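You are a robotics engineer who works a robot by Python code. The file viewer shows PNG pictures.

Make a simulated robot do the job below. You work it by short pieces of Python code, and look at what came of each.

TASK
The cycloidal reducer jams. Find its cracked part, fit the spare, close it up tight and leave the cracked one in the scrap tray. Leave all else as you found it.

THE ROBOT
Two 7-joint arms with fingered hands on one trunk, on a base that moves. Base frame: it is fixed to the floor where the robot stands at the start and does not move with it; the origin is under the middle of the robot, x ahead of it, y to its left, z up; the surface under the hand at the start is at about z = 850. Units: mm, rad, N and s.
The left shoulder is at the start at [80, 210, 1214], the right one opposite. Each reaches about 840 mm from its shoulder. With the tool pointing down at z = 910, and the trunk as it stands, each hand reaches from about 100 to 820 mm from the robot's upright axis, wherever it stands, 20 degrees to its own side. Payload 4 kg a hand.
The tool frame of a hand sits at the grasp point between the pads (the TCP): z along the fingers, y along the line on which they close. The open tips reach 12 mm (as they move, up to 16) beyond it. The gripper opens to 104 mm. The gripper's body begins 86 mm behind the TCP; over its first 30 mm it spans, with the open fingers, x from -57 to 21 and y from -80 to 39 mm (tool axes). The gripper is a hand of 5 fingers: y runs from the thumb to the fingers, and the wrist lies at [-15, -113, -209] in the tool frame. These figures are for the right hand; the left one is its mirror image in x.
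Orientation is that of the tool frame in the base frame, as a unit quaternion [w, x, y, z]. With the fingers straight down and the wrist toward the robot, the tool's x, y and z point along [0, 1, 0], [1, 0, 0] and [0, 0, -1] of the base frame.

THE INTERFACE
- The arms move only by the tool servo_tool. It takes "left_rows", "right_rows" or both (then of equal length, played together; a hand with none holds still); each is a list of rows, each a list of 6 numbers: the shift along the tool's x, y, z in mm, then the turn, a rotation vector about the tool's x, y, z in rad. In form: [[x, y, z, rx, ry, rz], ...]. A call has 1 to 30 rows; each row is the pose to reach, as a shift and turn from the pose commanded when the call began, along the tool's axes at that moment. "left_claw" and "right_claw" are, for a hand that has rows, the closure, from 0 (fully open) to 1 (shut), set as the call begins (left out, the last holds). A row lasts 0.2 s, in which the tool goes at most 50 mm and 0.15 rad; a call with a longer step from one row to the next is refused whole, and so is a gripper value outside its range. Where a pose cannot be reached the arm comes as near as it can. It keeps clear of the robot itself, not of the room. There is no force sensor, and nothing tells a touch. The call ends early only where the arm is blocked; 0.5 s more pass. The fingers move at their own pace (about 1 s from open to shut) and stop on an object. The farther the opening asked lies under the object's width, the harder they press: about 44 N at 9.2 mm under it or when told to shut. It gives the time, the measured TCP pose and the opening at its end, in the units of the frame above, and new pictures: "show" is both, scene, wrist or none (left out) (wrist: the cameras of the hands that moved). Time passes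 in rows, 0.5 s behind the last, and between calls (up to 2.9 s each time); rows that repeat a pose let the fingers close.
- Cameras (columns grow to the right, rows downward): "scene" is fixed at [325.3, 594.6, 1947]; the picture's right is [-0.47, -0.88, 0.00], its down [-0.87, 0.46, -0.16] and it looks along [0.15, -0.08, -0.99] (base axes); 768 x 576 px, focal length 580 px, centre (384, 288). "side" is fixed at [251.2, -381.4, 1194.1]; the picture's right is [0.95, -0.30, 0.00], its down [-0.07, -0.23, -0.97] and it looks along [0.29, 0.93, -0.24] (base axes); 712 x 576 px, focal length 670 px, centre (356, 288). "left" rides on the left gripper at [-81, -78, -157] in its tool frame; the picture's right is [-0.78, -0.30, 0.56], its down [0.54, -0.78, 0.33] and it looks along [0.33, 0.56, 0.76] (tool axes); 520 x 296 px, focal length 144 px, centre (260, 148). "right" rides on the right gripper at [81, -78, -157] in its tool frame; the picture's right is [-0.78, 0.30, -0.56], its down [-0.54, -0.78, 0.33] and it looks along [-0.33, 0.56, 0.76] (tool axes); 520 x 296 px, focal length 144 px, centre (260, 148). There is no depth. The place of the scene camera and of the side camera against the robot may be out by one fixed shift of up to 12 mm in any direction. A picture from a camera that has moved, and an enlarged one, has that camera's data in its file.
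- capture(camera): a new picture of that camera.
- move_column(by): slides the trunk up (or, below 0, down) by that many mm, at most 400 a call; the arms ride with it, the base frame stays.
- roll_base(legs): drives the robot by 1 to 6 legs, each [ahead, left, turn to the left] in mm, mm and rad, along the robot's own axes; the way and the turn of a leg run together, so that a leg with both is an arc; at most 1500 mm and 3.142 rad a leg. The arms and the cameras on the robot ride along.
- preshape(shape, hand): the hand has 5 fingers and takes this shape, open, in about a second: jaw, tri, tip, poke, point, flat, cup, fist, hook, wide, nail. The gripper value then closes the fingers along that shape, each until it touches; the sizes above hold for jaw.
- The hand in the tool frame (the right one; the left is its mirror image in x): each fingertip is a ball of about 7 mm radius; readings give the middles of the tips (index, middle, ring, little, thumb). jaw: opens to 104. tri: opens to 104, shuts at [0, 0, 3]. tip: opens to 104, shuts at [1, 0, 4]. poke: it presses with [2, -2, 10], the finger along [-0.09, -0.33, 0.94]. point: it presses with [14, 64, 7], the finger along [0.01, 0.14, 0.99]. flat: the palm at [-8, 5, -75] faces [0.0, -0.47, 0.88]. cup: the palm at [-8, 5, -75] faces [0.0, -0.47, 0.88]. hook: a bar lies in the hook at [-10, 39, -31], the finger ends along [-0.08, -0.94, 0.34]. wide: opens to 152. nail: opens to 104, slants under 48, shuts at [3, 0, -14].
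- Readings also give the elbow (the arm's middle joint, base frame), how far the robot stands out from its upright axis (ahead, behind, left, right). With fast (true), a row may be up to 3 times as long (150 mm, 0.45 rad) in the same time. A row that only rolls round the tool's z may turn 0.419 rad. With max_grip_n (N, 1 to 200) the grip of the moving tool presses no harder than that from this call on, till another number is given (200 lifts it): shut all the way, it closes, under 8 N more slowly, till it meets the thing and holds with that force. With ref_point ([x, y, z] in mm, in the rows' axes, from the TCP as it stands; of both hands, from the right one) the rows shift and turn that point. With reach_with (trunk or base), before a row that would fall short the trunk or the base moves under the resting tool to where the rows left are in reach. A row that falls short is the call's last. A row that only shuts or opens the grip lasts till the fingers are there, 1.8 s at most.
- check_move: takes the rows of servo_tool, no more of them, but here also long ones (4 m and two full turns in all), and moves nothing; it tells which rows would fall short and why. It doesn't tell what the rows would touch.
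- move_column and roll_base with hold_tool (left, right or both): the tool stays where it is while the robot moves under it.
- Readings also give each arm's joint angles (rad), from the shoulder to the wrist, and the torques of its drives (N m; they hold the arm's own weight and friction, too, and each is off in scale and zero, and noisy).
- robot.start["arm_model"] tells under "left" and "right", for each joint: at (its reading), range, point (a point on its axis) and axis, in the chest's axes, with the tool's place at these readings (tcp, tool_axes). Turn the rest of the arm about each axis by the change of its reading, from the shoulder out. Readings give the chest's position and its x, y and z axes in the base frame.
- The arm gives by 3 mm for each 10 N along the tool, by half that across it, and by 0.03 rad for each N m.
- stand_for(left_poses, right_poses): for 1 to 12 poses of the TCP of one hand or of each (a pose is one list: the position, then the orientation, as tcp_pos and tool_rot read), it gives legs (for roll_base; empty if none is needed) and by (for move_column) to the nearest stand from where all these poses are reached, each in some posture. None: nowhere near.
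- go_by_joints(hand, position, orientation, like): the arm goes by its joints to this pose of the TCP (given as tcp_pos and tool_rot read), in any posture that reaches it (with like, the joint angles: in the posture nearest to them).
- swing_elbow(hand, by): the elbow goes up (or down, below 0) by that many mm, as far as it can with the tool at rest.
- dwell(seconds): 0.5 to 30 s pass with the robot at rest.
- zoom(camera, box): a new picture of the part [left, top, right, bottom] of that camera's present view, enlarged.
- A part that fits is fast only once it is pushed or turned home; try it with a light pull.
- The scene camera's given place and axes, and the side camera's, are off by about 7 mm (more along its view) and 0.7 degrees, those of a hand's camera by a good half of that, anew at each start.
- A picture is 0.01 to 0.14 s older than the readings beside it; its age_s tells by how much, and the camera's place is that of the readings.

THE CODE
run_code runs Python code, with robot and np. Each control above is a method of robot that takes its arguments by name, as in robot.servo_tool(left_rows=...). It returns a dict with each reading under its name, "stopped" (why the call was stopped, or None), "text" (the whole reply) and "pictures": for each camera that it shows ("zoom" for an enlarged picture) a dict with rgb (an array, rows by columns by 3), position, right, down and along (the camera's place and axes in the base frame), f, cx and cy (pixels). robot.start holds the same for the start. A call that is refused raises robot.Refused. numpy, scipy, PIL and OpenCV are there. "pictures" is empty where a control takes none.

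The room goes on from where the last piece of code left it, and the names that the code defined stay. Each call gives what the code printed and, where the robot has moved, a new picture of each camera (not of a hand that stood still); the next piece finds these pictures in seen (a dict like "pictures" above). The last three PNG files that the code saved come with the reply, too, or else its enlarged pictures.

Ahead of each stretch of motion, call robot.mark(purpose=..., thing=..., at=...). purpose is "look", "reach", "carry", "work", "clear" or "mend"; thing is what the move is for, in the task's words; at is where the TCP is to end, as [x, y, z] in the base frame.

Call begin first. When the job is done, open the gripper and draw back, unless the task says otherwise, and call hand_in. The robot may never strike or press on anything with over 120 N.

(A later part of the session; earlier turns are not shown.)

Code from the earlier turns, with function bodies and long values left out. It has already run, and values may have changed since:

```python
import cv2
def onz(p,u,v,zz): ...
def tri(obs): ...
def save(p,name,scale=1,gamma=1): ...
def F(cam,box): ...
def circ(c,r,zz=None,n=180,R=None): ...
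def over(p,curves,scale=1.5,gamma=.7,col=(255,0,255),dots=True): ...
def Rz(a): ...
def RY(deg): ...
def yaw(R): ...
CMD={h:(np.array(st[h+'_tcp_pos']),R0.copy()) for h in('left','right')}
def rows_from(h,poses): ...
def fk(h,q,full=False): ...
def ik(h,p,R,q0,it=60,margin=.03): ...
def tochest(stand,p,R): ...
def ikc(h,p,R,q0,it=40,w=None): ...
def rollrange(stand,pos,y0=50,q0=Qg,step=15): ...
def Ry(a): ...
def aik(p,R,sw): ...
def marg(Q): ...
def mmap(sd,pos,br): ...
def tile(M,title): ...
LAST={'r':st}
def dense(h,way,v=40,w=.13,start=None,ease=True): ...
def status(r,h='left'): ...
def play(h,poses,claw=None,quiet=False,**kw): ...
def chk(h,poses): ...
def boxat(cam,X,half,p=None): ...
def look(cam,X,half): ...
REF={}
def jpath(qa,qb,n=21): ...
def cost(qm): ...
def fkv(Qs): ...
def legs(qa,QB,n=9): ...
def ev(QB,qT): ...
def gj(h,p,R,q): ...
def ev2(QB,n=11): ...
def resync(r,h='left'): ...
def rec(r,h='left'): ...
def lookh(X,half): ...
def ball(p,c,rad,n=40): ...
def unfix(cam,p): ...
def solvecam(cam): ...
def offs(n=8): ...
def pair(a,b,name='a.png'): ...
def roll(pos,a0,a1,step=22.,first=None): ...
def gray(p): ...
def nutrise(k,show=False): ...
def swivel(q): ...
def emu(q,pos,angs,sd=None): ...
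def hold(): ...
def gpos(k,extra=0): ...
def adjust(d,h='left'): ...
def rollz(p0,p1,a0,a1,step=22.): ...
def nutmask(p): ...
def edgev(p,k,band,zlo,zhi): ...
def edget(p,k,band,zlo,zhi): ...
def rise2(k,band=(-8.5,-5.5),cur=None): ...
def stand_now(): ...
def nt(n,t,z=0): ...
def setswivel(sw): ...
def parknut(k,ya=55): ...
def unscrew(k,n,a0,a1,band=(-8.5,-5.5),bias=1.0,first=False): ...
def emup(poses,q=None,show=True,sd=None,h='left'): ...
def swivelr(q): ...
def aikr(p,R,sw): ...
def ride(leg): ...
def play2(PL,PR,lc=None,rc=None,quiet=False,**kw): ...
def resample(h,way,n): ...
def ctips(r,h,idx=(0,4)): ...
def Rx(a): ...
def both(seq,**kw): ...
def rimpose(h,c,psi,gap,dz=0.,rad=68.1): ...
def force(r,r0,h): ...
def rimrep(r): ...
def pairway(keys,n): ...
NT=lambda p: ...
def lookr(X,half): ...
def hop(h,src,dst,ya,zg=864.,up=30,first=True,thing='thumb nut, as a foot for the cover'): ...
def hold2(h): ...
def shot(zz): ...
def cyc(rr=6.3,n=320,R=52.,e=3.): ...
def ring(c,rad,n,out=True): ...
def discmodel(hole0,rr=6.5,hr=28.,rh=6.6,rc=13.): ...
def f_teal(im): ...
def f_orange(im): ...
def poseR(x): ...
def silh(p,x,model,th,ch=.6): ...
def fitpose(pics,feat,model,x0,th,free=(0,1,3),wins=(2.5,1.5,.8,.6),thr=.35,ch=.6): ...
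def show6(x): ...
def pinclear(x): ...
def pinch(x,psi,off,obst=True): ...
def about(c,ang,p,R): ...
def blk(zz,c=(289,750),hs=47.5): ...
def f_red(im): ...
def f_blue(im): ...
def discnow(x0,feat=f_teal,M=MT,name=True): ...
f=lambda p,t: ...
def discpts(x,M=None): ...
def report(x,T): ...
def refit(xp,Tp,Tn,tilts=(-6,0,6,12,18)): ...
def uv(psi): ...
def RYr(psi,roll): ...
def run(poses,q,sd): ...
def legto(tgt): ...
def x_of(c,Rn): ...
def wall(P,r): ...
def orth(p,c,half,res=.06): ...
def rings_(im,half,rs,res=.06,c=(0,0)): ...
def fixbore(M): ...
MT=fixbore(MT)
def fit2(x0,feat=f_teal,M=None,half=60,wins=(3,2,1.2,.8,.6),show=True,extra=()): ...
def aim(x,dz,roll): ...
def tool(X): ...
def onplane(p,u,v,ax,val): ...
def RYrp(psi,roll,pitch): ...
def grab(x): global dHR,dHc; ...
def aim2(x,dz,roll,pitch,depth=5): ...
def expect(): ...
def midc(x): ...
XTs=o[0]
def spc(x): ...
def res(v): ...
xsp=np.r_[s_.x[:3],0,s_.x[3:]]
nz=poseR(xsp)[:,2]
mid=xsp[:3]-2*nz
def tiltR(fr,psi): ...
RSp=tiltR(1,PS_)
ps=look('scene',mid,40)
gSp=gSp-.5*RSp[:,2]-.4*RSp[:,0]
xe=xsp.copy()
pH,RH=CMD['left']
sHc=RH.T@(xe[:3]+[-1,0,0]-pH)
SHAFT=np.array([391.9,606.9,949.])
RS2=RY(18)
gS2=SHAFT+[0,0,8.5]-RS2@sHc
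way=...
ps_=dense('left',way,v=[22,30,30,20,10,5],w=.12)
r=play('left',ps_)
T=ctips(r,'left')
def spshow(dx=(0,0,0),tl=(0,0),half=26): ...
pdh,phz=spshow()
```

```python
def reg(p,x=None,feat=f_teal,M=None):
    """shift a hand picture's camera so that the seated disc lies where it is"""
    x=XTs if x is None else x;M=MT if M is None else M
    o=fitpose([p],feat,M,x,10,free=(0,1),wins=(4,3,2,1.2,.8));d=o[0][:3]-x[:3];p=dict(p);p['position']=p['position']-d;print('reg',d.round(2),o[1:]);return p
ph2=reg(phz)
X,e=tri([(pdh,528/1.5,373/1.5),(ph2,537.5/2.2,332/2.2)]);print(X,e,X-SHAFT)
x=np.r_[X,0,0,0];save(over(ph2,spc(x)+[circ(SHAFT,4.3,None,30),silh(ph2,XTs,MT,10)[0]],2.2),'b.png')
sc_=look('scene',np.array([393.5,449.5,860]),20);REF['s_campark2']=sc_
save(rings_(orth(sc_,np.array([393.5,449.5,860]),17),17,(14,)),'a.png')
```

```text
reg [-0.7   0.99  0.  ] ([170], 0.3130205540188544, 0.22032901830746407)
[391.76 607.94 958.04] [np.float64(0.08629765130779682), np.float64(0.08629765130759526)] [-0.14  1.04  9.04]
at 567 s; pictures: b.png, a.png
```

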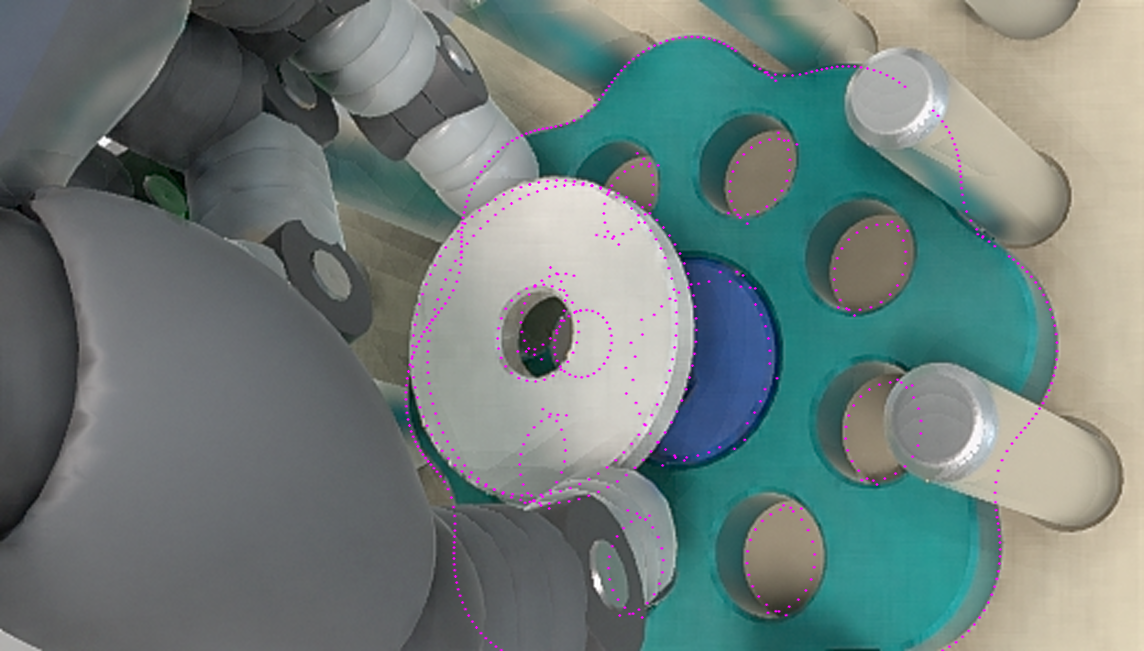

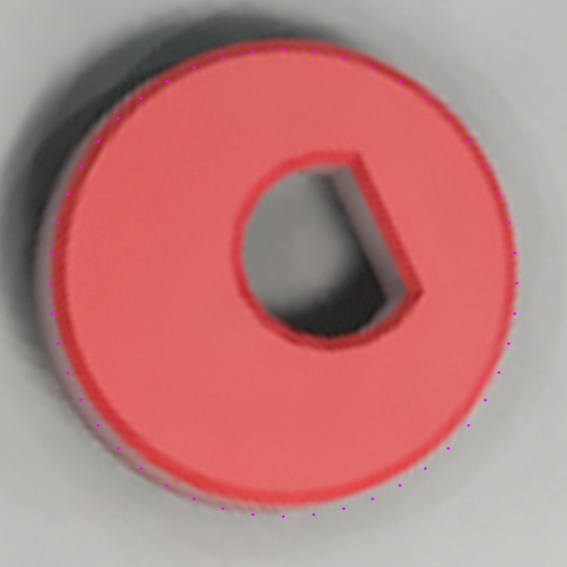

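```python
gS3=gS2+[.1,-.9,0]
r0_=LAST['r'];r=play('left',dense('left',[(gS3-[0,0,2],RS2),(gS3-[0,0,9],RS2),(gS3-[0,0,21.4],RS2)],v=[2,2,4]));print(r['left_fingertips'],force(r,r0_,'left'))
pdh,phz=spshow((-.14,1.04,.54))
```

```text
t=570.7 left tcp [391.  606.4 937.1] yaw 18.1 err [-1.78 -0.32 -0.4 ] rot err deg [ 0.14 -0.39  0.14] w 37.5 stopped None
[[0.5, 24.3, 3.9], [8.2, -4.0, -52.6], [25.0, -6.2, -60.2], [37.5, -6.7, -66.1], [0.3, -25.8, 2.5]] [ 0.8   0.1  -2.76]
at 571 s; pictures: scene, left, side, a.png, b.png
```

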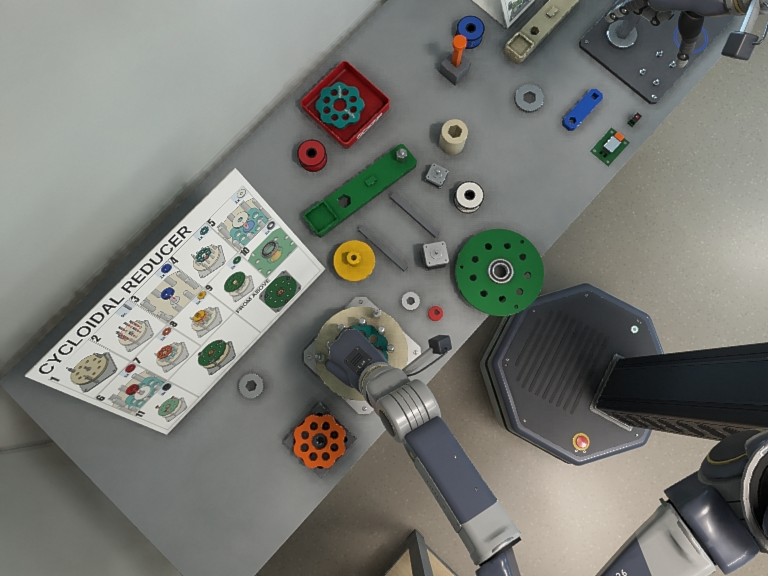

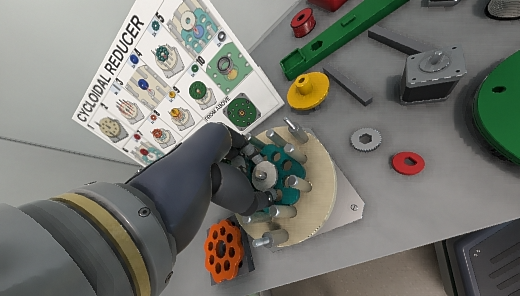

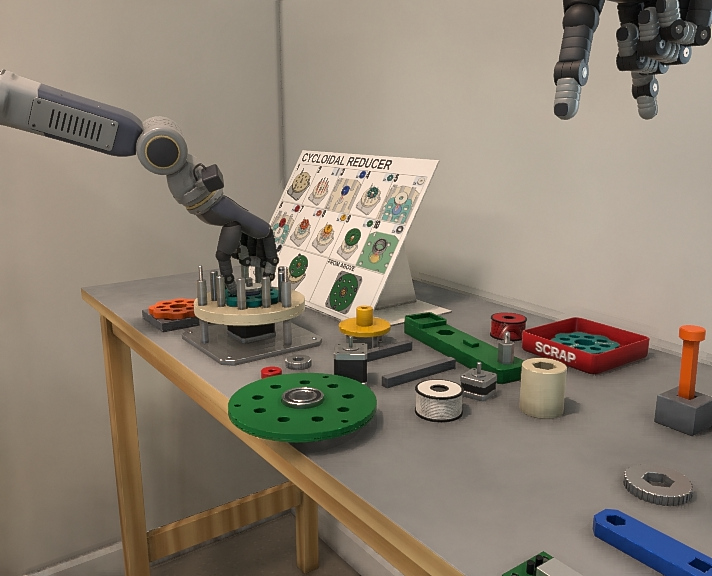

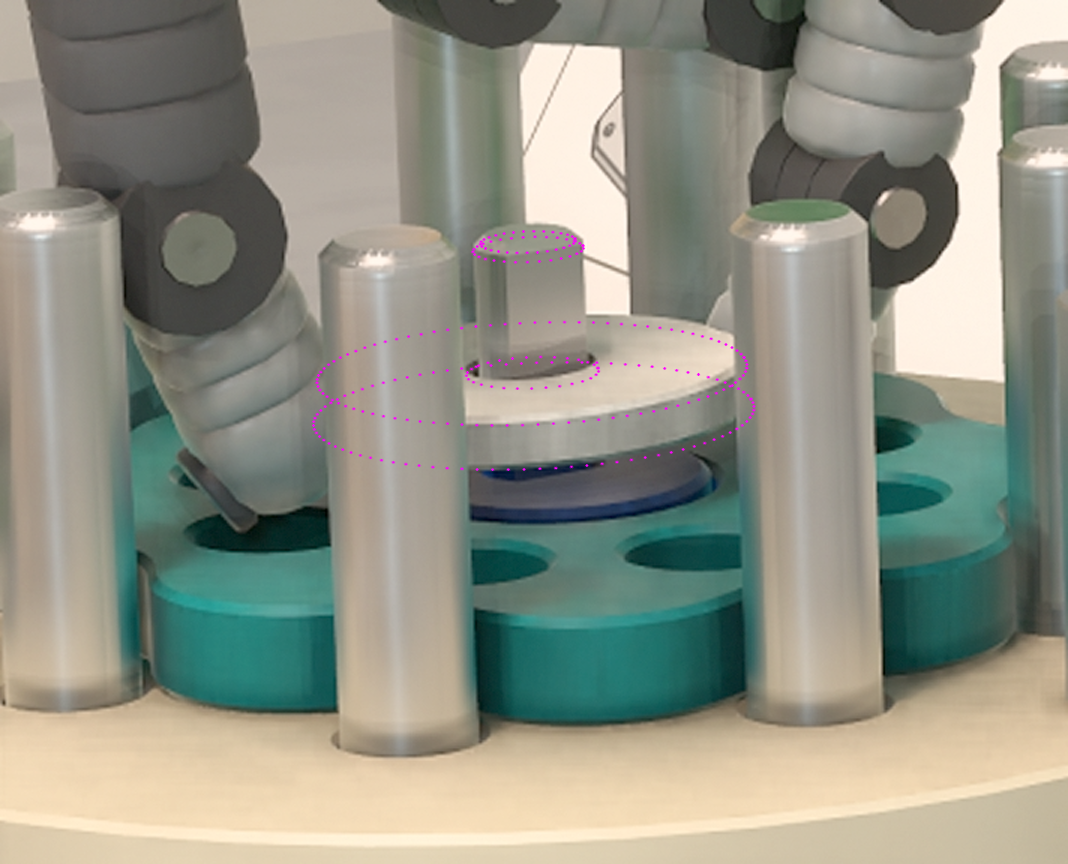

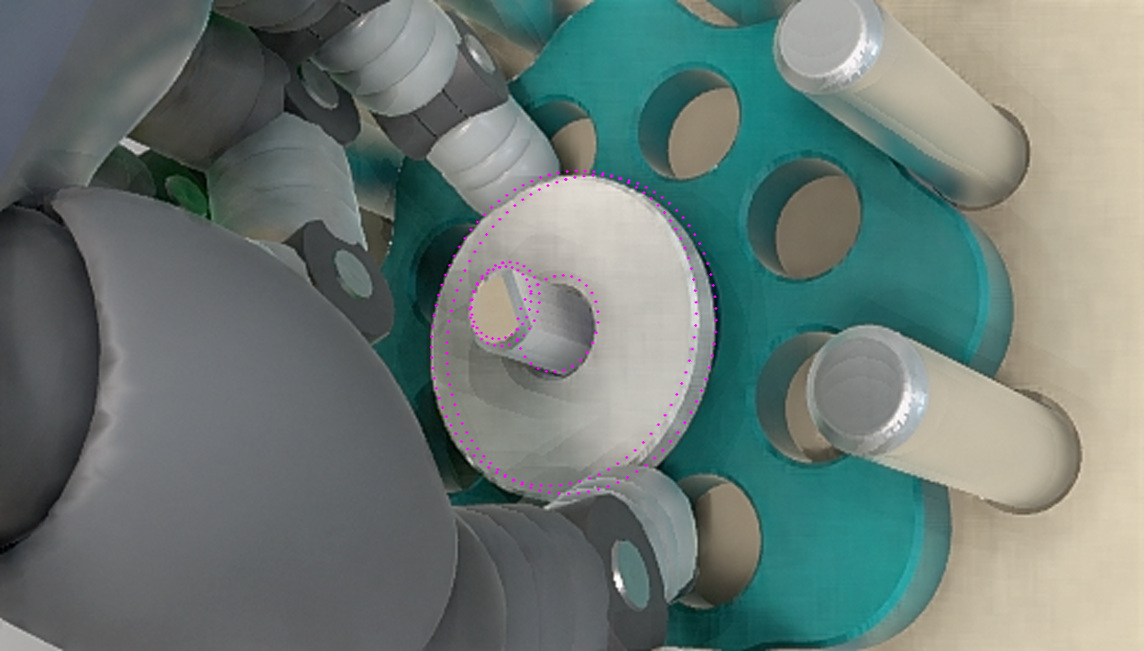

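```python
pH,RH=CMD['left']
robot.mark(purpose='clear',thing='white spacer',at=list(map(float,pH+[0,0,58])))
r=play('left',hold2('left'),claw=.575);print(r['left_fingertips'])
pdh=look('side',SHAFT-[0,0,14],26);save(over(pdh,[circ(SHAFT,19.5,931.5,90),circ(SHAFT,20,927.5,90)],1.3),'c.png')
print('gear',onz(REF['s_sp'],122,138,860))
CP=np.array([394.15,449.45,0]);YP=2.;RCp=RY(YP);gCp=CP+[0,0,862.2]+.7*uv(YP)[0]
play('left',dense('left',[(pH+[0,0,10],RH),(pH+[0,0,36],RH)],v=[8,16]),quiet=True)
robot.mark(purpose='reach',thing='red cam',at=list(map(float,gCp)))
way=[(pH+[0,-6,57],RH),((393,560,998),RY(13)),((394,482,990),RY(6)),(gCp+[0,6,82],RY(3)),(gCp+[0,0,32],RCp),(gCp+[0,0,10],RCp),(gCp,RCp)]
ps_=dense('left',way,v=[24,38,40,35,32,16,6]);q2=emup(ps_)
r=play('left',ps_,claw=.62);T=ctips(r,'left');print(T,r['left_fingertips'])
pdh=look('side',CP+[0,0,865],36);phz=lookh(CP+[0,0,860],35)
pair(over(pdh,[ball(pdh,t,7) for t in T]+[circ(CP,14,860,60)],1.1),over(phz,[ball(phz,t,7) for t in T]+[circ(CP,14,860,60)],1.8),'a.png')
a_=look('scene',SHAFT-[0,0,18],54);b_=look('side',SHAFT-[0,0,14],45);REF['s_sp_on']=a_;pair(over(a_,[circ(SHAFT,20,931.5,90)],1.2),over(b_,[circ(SHAFT,19.5,931.5,90)],1.2),'b.png')
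```

```text
t=572.5 left tcp [391.  606.5 936.9] yaw 18.1 err [-1.78 -0.22 -0.6 ] rot err deg [ 0.12 -0.23  0.14] w 42.9 stopped None
[[0.3, 28.0, 3.3], [8.2, -4.0, -52.6], [25.0, -6.2, -60.2], [37.5, -6.7, -66.1], [1.2, -28.9, 3.2]]
gear [436.92 479.94 860.  ]
left rows 12 ok True min margin 0.51 (j3 row 11) min|q6| 0.59 end [ 1.    1.09 -2.06  1.64  0.65 -0.59  0.58] sw 86 elbow [  17.  560. 1175.]
t=577.6 left tcp [396.8 449.9 861.1] yaw 2.4 err [ 1.95  0.43 -1.1 ] rot err deg [-0.07 -0.41  0.43] w 40.3 stopped None
[[421.55 450.01 857.3 ]
 [367.48 448.22 859.3 ]] [[-0.4, 26.7, 4.9], [8.8, -4.1, -46.5], [24.6, -7.3, -55.3], [35.9, -8.3, -61.8], [-0.3, -27.4, 2.9]]
at 579 s; pictures: scene, left, side, c.png, a.png, b.png
```

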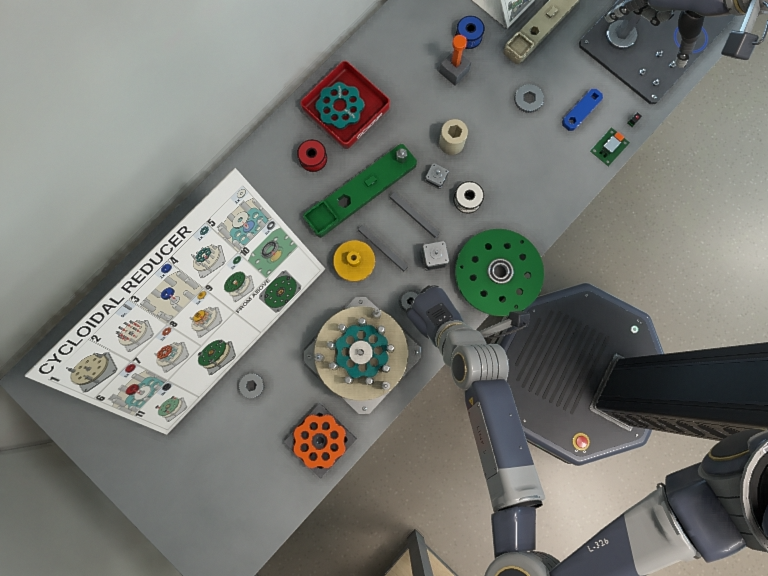

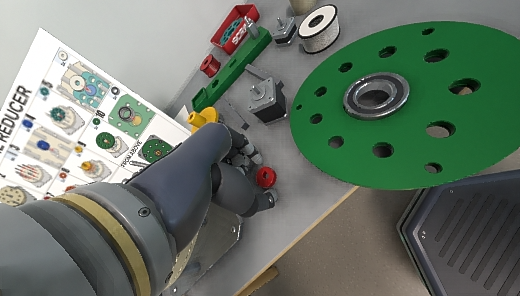

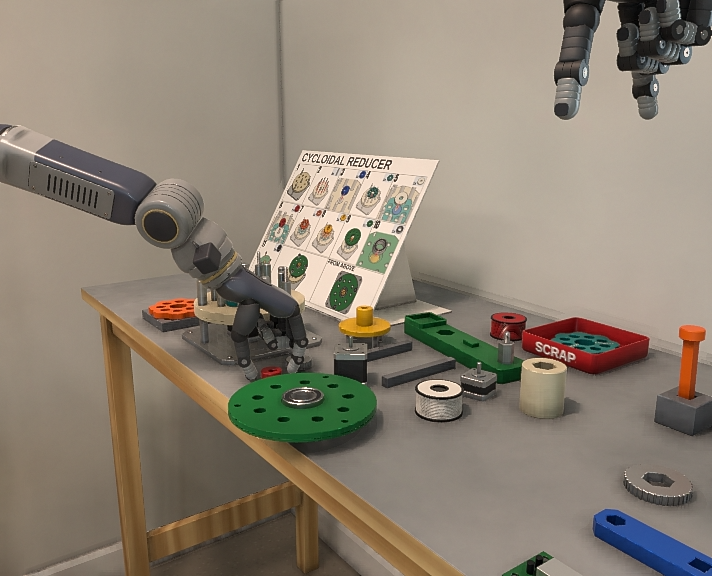

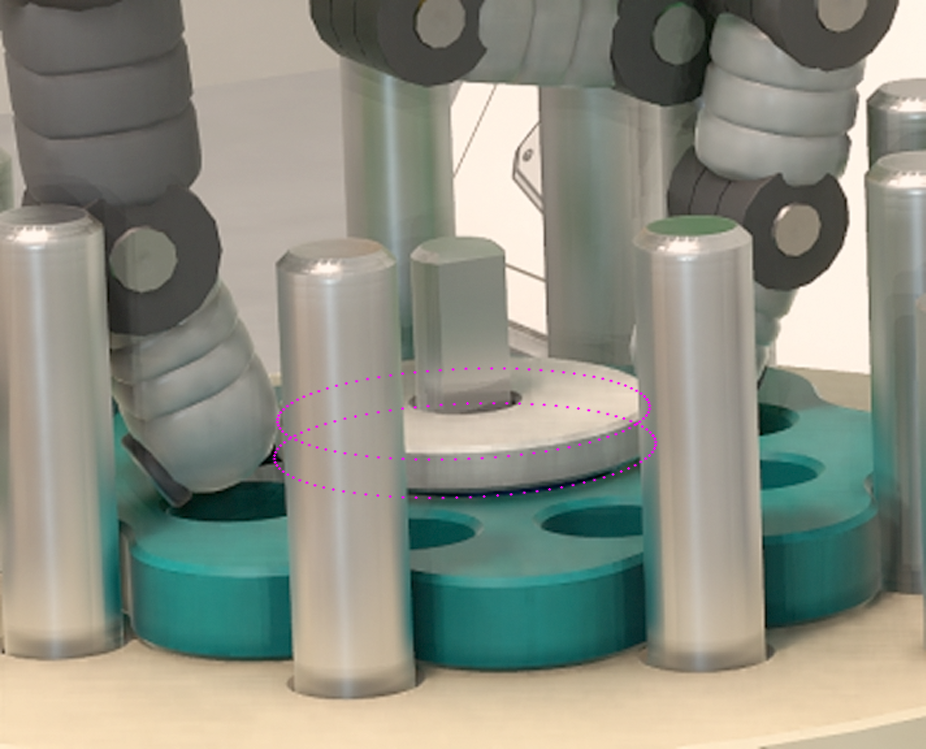

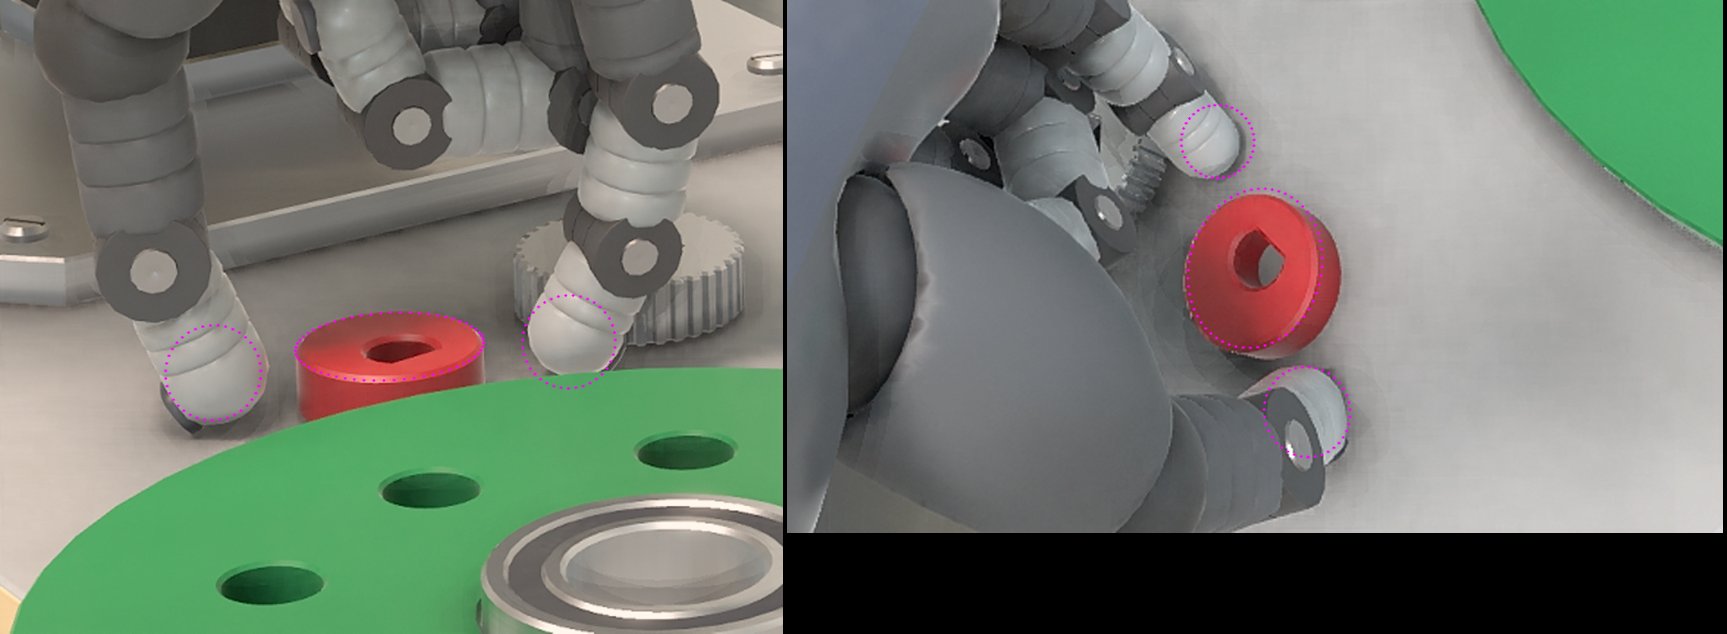

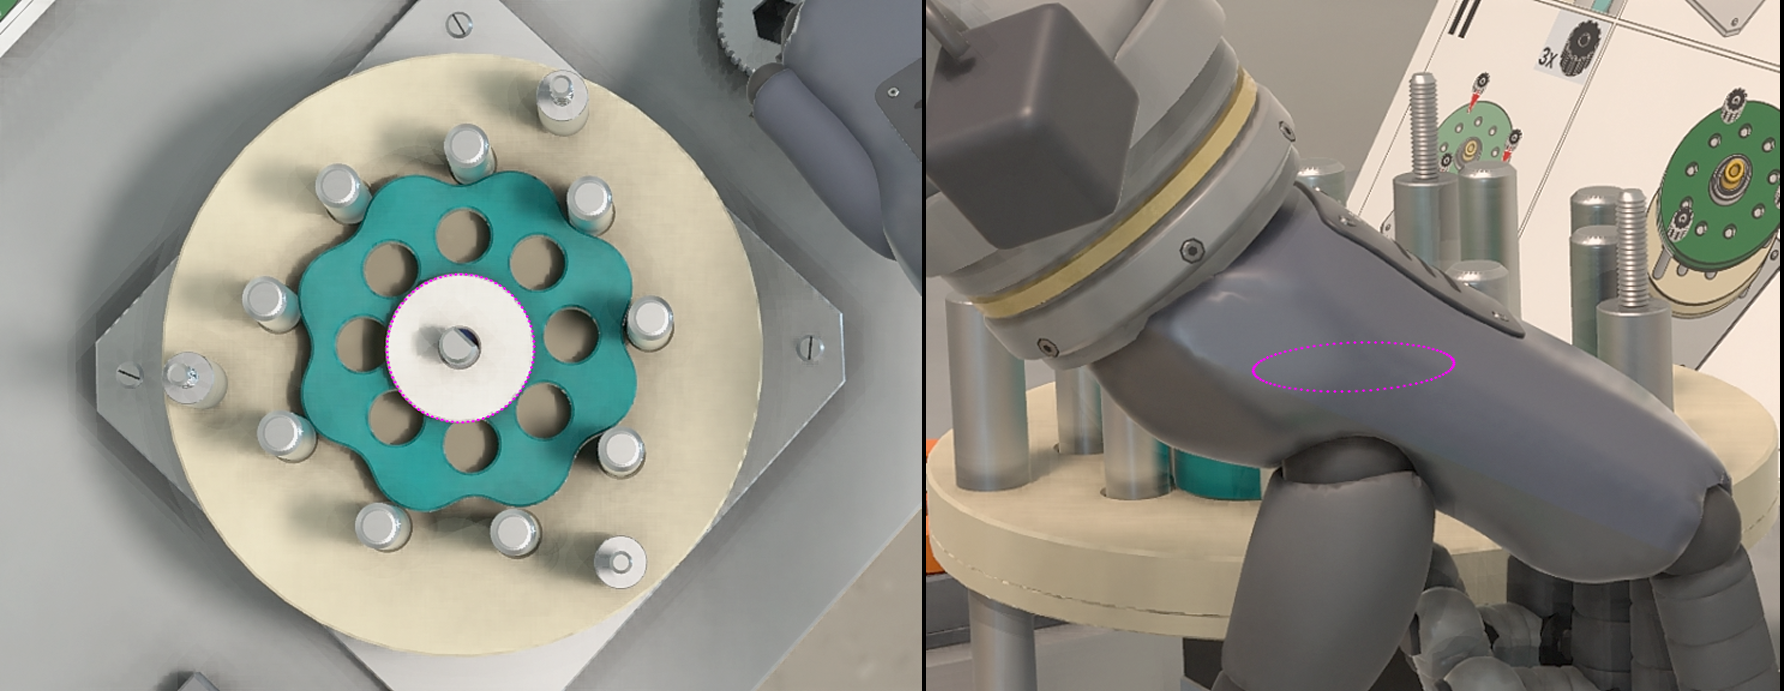

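```python
sh_=look('scene',SHAFT,12);im=orth(sh_,SHAFT,8,.02)
im2=rings_(im,8,(4.3,5),.02)
for a in (-75,-71,-67):
    n2=np.array([np.cos(np.radians(a)),np.sin(np.radians(a))]);t2=np.array([-n2[1],n2[0]]);k=(a+75)/4
    P2=[n2*(5.5+.6*k)+t2*s for s in (-5,5)];cv2.line(im2,*[(int((8-p[1])/.02),int((8-p[0])/.02)) for p in P2],(0,255,0),1,cv2.LINE_AA)
save(im2,'c.png')
gCp=gCp+[0,0,-.5]
robot.mark(purpose='carry',thing='red cam',at=[391.,609.6,944.5])
r=play('left',[(gCp,RCp)],claw=.79,max_grip_n=5);print(r['left_fingertips'])
r=play('left',dense('left',[(gCp+[0,0,8],RCp),(gCp+[0,0,40],RCp)],v=[5,14]));print(r['left_fingertips'])
pdh=look('side',CP+[0,0,900],28);phz=lookh(CP+[0,0,898],28)
cur=[circ(CP,13.3,900,60),circ(CP,14,890.7,60)]
save(over(pdh,cur,1.3),'a.png');save(over(phz,cur,2),'b.png')
```

```text
t=581.9 left tcp [396.9 449.5 861.6] yaw 2.6 err [ 2.05  0.03 -0.1 ] rot err deg [-0.24 -0.41  0.59] w 28.7 stopped None
[[-0.5, 21.8, 3.4], [8.8, -4.1, -46.5], [24.6, -7.3, -55.3], [35.9, -8.3, -61.8], [0.7, -22.9, 2.8]]
t=583.5 left tcp [395.  450.1 900.5] yaw 2.4 err [ 0.15  0.63 -1.2 ] rot err deg [-0.08 -0.24  0.43] w 22.7 stopped None
[[0.1, 18.2, 3.9], [8.6, -3.1, -55.2], [25.4, -6.0, -63.3], [36.2, -5.6, -68.4], [0.3, -22.3, 2.6]]
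at 584 s; pictures: scene, left, side, c.png, a.png, b.png
```

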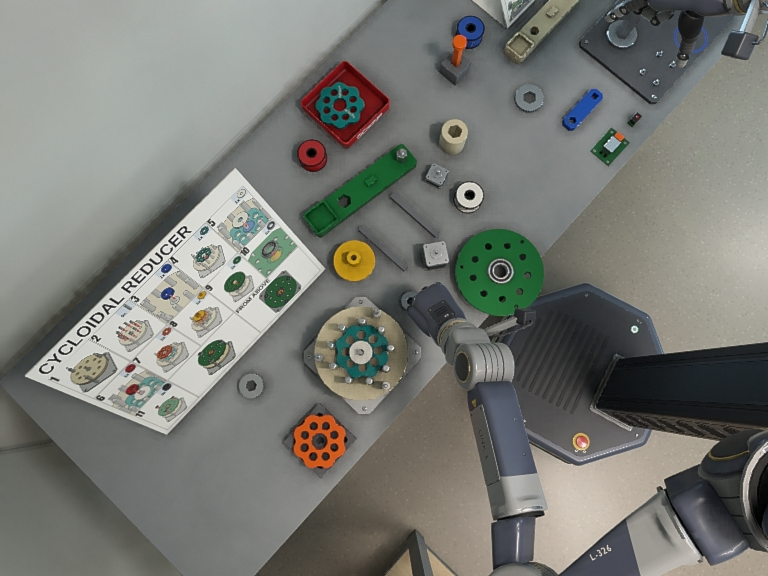

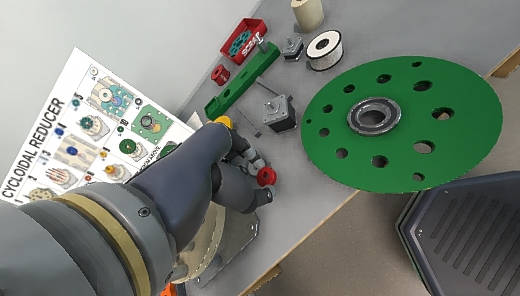

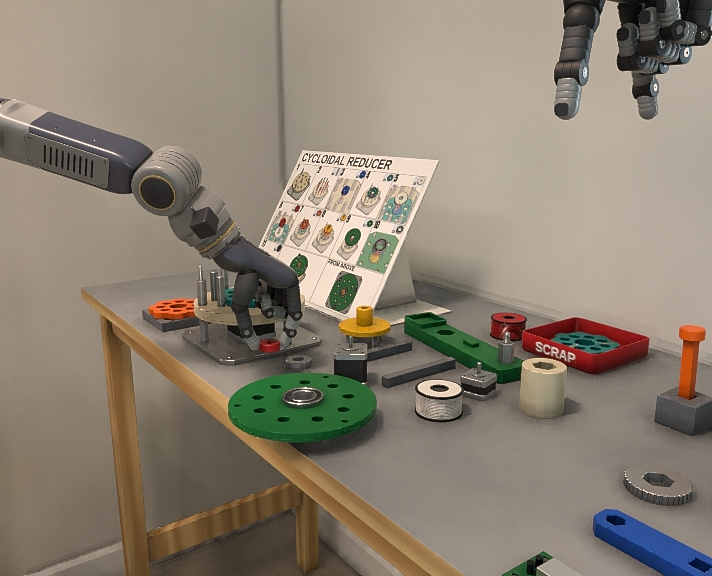

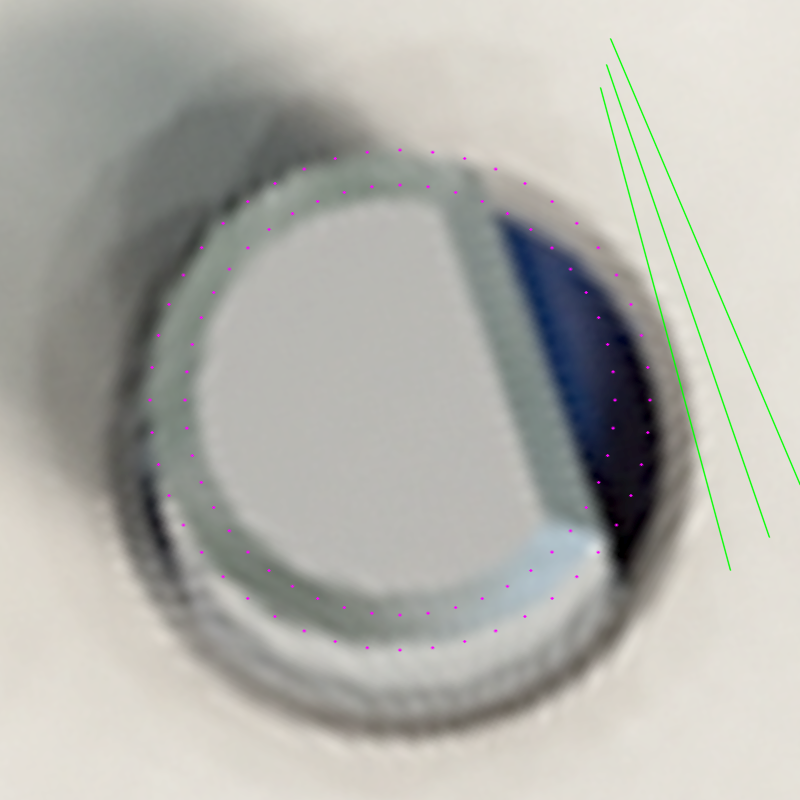

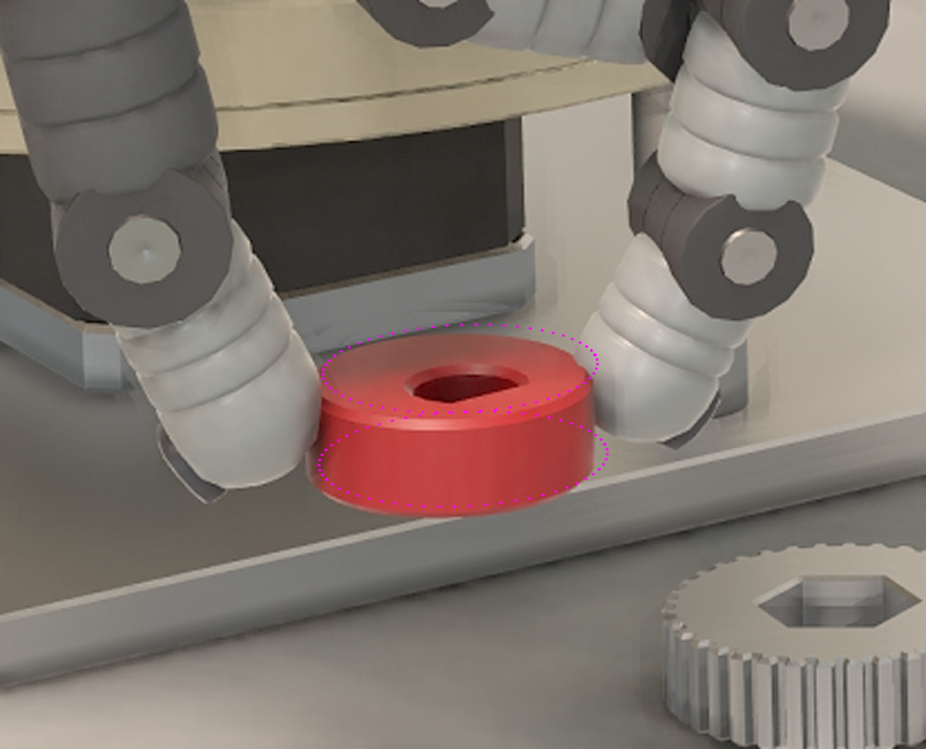

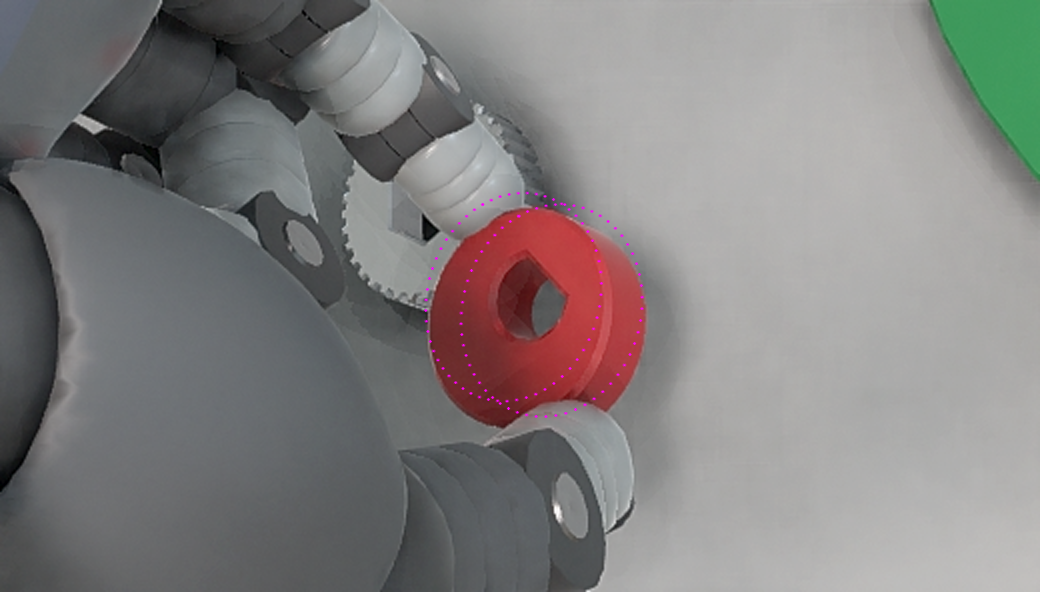

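```python
pH,RH=CMD['left'];cHc=RH.T@(CP+[-1.2,0,898.9]-pH);print(cHc)
aD=np.radians(-71.2);nD=np.array([np.cos(aD),np.sin(aD),0]);CS=SHAFT-2.95*nD
RC2=RY(YP-6.4);gC2=CS+[0,0,14.5]-RC2@cHc;print(CS,gC2)
way=[((394,458,950),RY(1)),((394,490,995),RY(0)),((392.5,585,1000),RY(-3.5)),(gC2+[0,-2,22],RC2),(gC2+[0,0,8],RC2),(gC2,RC2)]
ps_=dense('left',way,v=[26,32,34,20,10,5],w=.12);q2=emup(ps_)
r=play('left',ps_);print(r['left_fingertips'])
def Dshape(c,ang,rad,flat,zz):
    a0=np.arccos(flat/rad);a=np.radians(ang)+np.linspace(a0,2*np.pi-a0,40);P_=np.c_[rad*np.cos(a),rad*np.sin(a)];P_=np.vstack([P_,np.linspace(P_[-1],P_[0],14)]);return np.c_[P_+c[:2],np.full(len(P_),zz)]
def camshow(dx=(0,0,0),da=0,half=20):
    pH,RH=CMD['left'];c_=pH+RH@cHc+dx;ang=-64.8+yaw(RH)-YP+da;h_=c_+2.95*np.array([np.cos(np.radians(ang)),np.sin(np.radians(ang)),0])
    cur=[circ(c_,13.3,None,90),circ(c_-[0,0,9.3],14,None,90),Dshape(h_,ang,6,4,c_[2]),Dshape(SHAFT,-71.2,4.05,2.05,949)]
    pdh=look('side',c_-[0,0,8],half);phz=reg(lookh(c_-[0,0,10],half+14))
    save(over(pdh,cur,1.5),'a.png');save(over(phz,cur+[silh(phz,XTs,MT,10)[0]],2.6),'b.png');print(c_,h_,ang);return pdh,phz
pdh,phz=camshow()
```

```text
[ 0.04 -1.9   2.8 ]
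[390.95 609.69 949.  ] [392.84 609.51 966.3 ]
left rows 12 ok True min margin 0.57 (j3 row 0) min|q6| 0.62 end [ 1.06  1.39 -1.83  1.36  1.75 -0.69 -0.5 ] sw 95 elbow [  -4.  583. 1257.]
t=589.0 left tcp [391.5 612.  967.1] yaw -4.1 err [-1.34  2.49  0.8 ] rot err deg [ 0.16 -0.17  0.27] w 23.7 stopped None
[[0.0, 17.3, 3.8], [8.3, -1.9, -56.8], [25.9, -5.5, -64.1], [36.3, -6.2, -69.3], [-0.5, -21.7, 3.2]]
reg [-0.34  0.34  0.  ] ([185], 0.21030075874240323, 0.1312394426915115)
[390.95 609.69 963.5 ] [391.9 606.9 963.5] -71.19999999999999
at 589 s; pictures: scene, left, side, a.png, b.png
```

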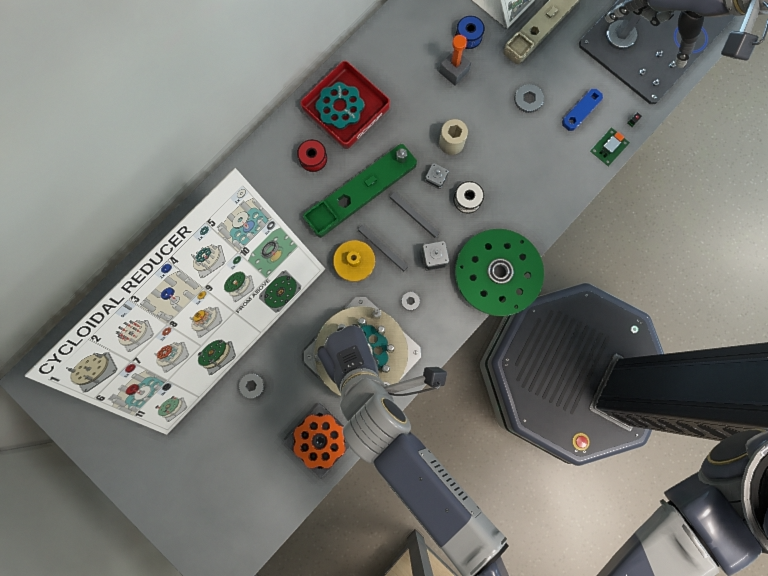

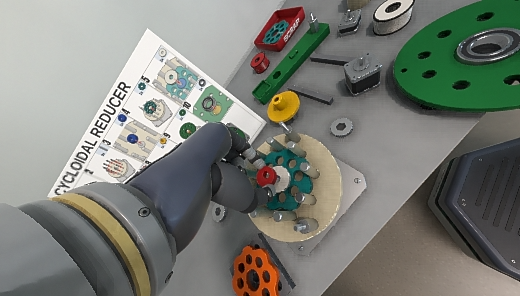

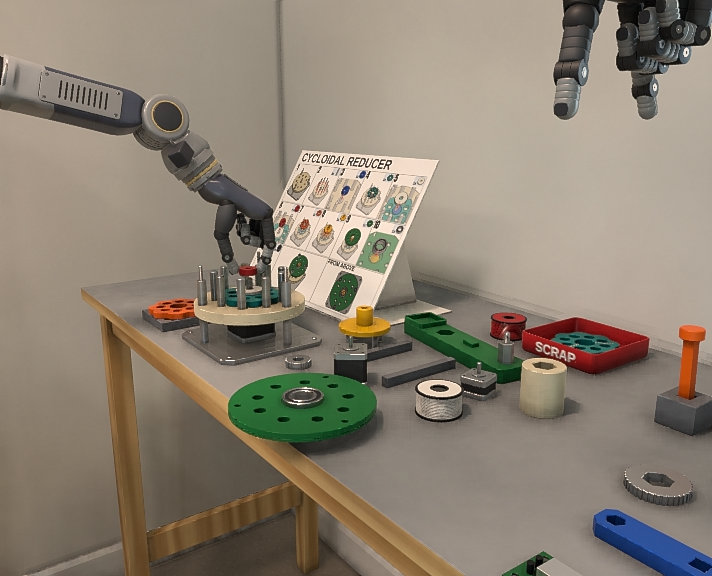

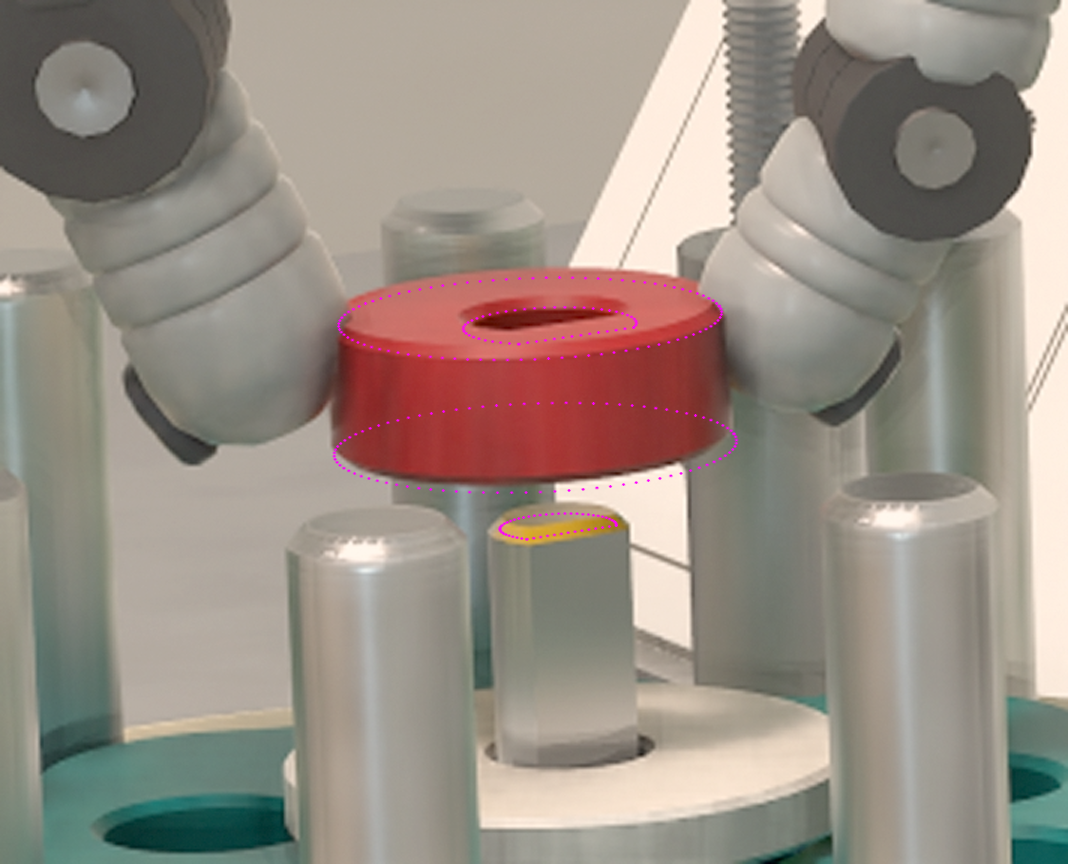

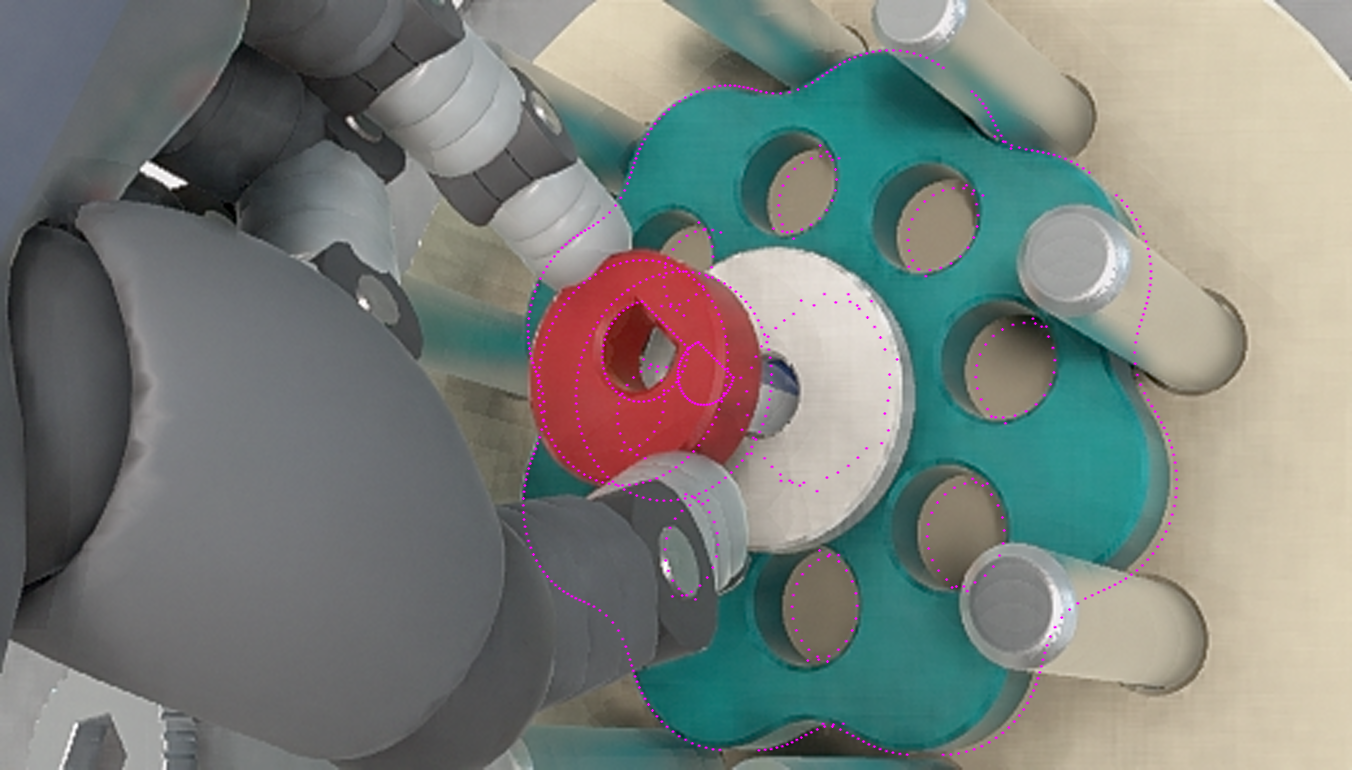

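```python
gC3=gC2+[.2,0,0]
r0_=LAST['r'];r=play('left',dense('left',[(gC3-[0,0,3],RC2),(gC3-[0,0,9],RC2),(gC3-[0,0,21.3],RC2)],v=[2.5,1.7,3]));print(r['left_fingertips'],force(r,r0_,'left'))
pdh,phz=camshow((-.2,0,.7))
```

```text
t=593.7 left tcp [392.5 609.5 944.9] yaw -4.1 err [-0.54 -0.01 -0.1 ] rot err deg [ 0.16 -0.17  0.27] w 23.2 stopped None
[[-0.1, 18.2, 4.1], [8.3, -1.9, -56.8], [25.9, -5.5, -64.1], [36.3, -6.2, -69.3], [-0.1, -20.8, 3.0]] [-0.66 -0.18 -0.95]
reg [-0.79  0.6   0.  ] ([180], 0.2168934905951804, 0.11549799877227854)
[390.95 609.69 942.9 ] [391.9 606.9 942.9] -71.19999999999999
at 594 s; pictures: scene, left, side, a.png, b.png
```

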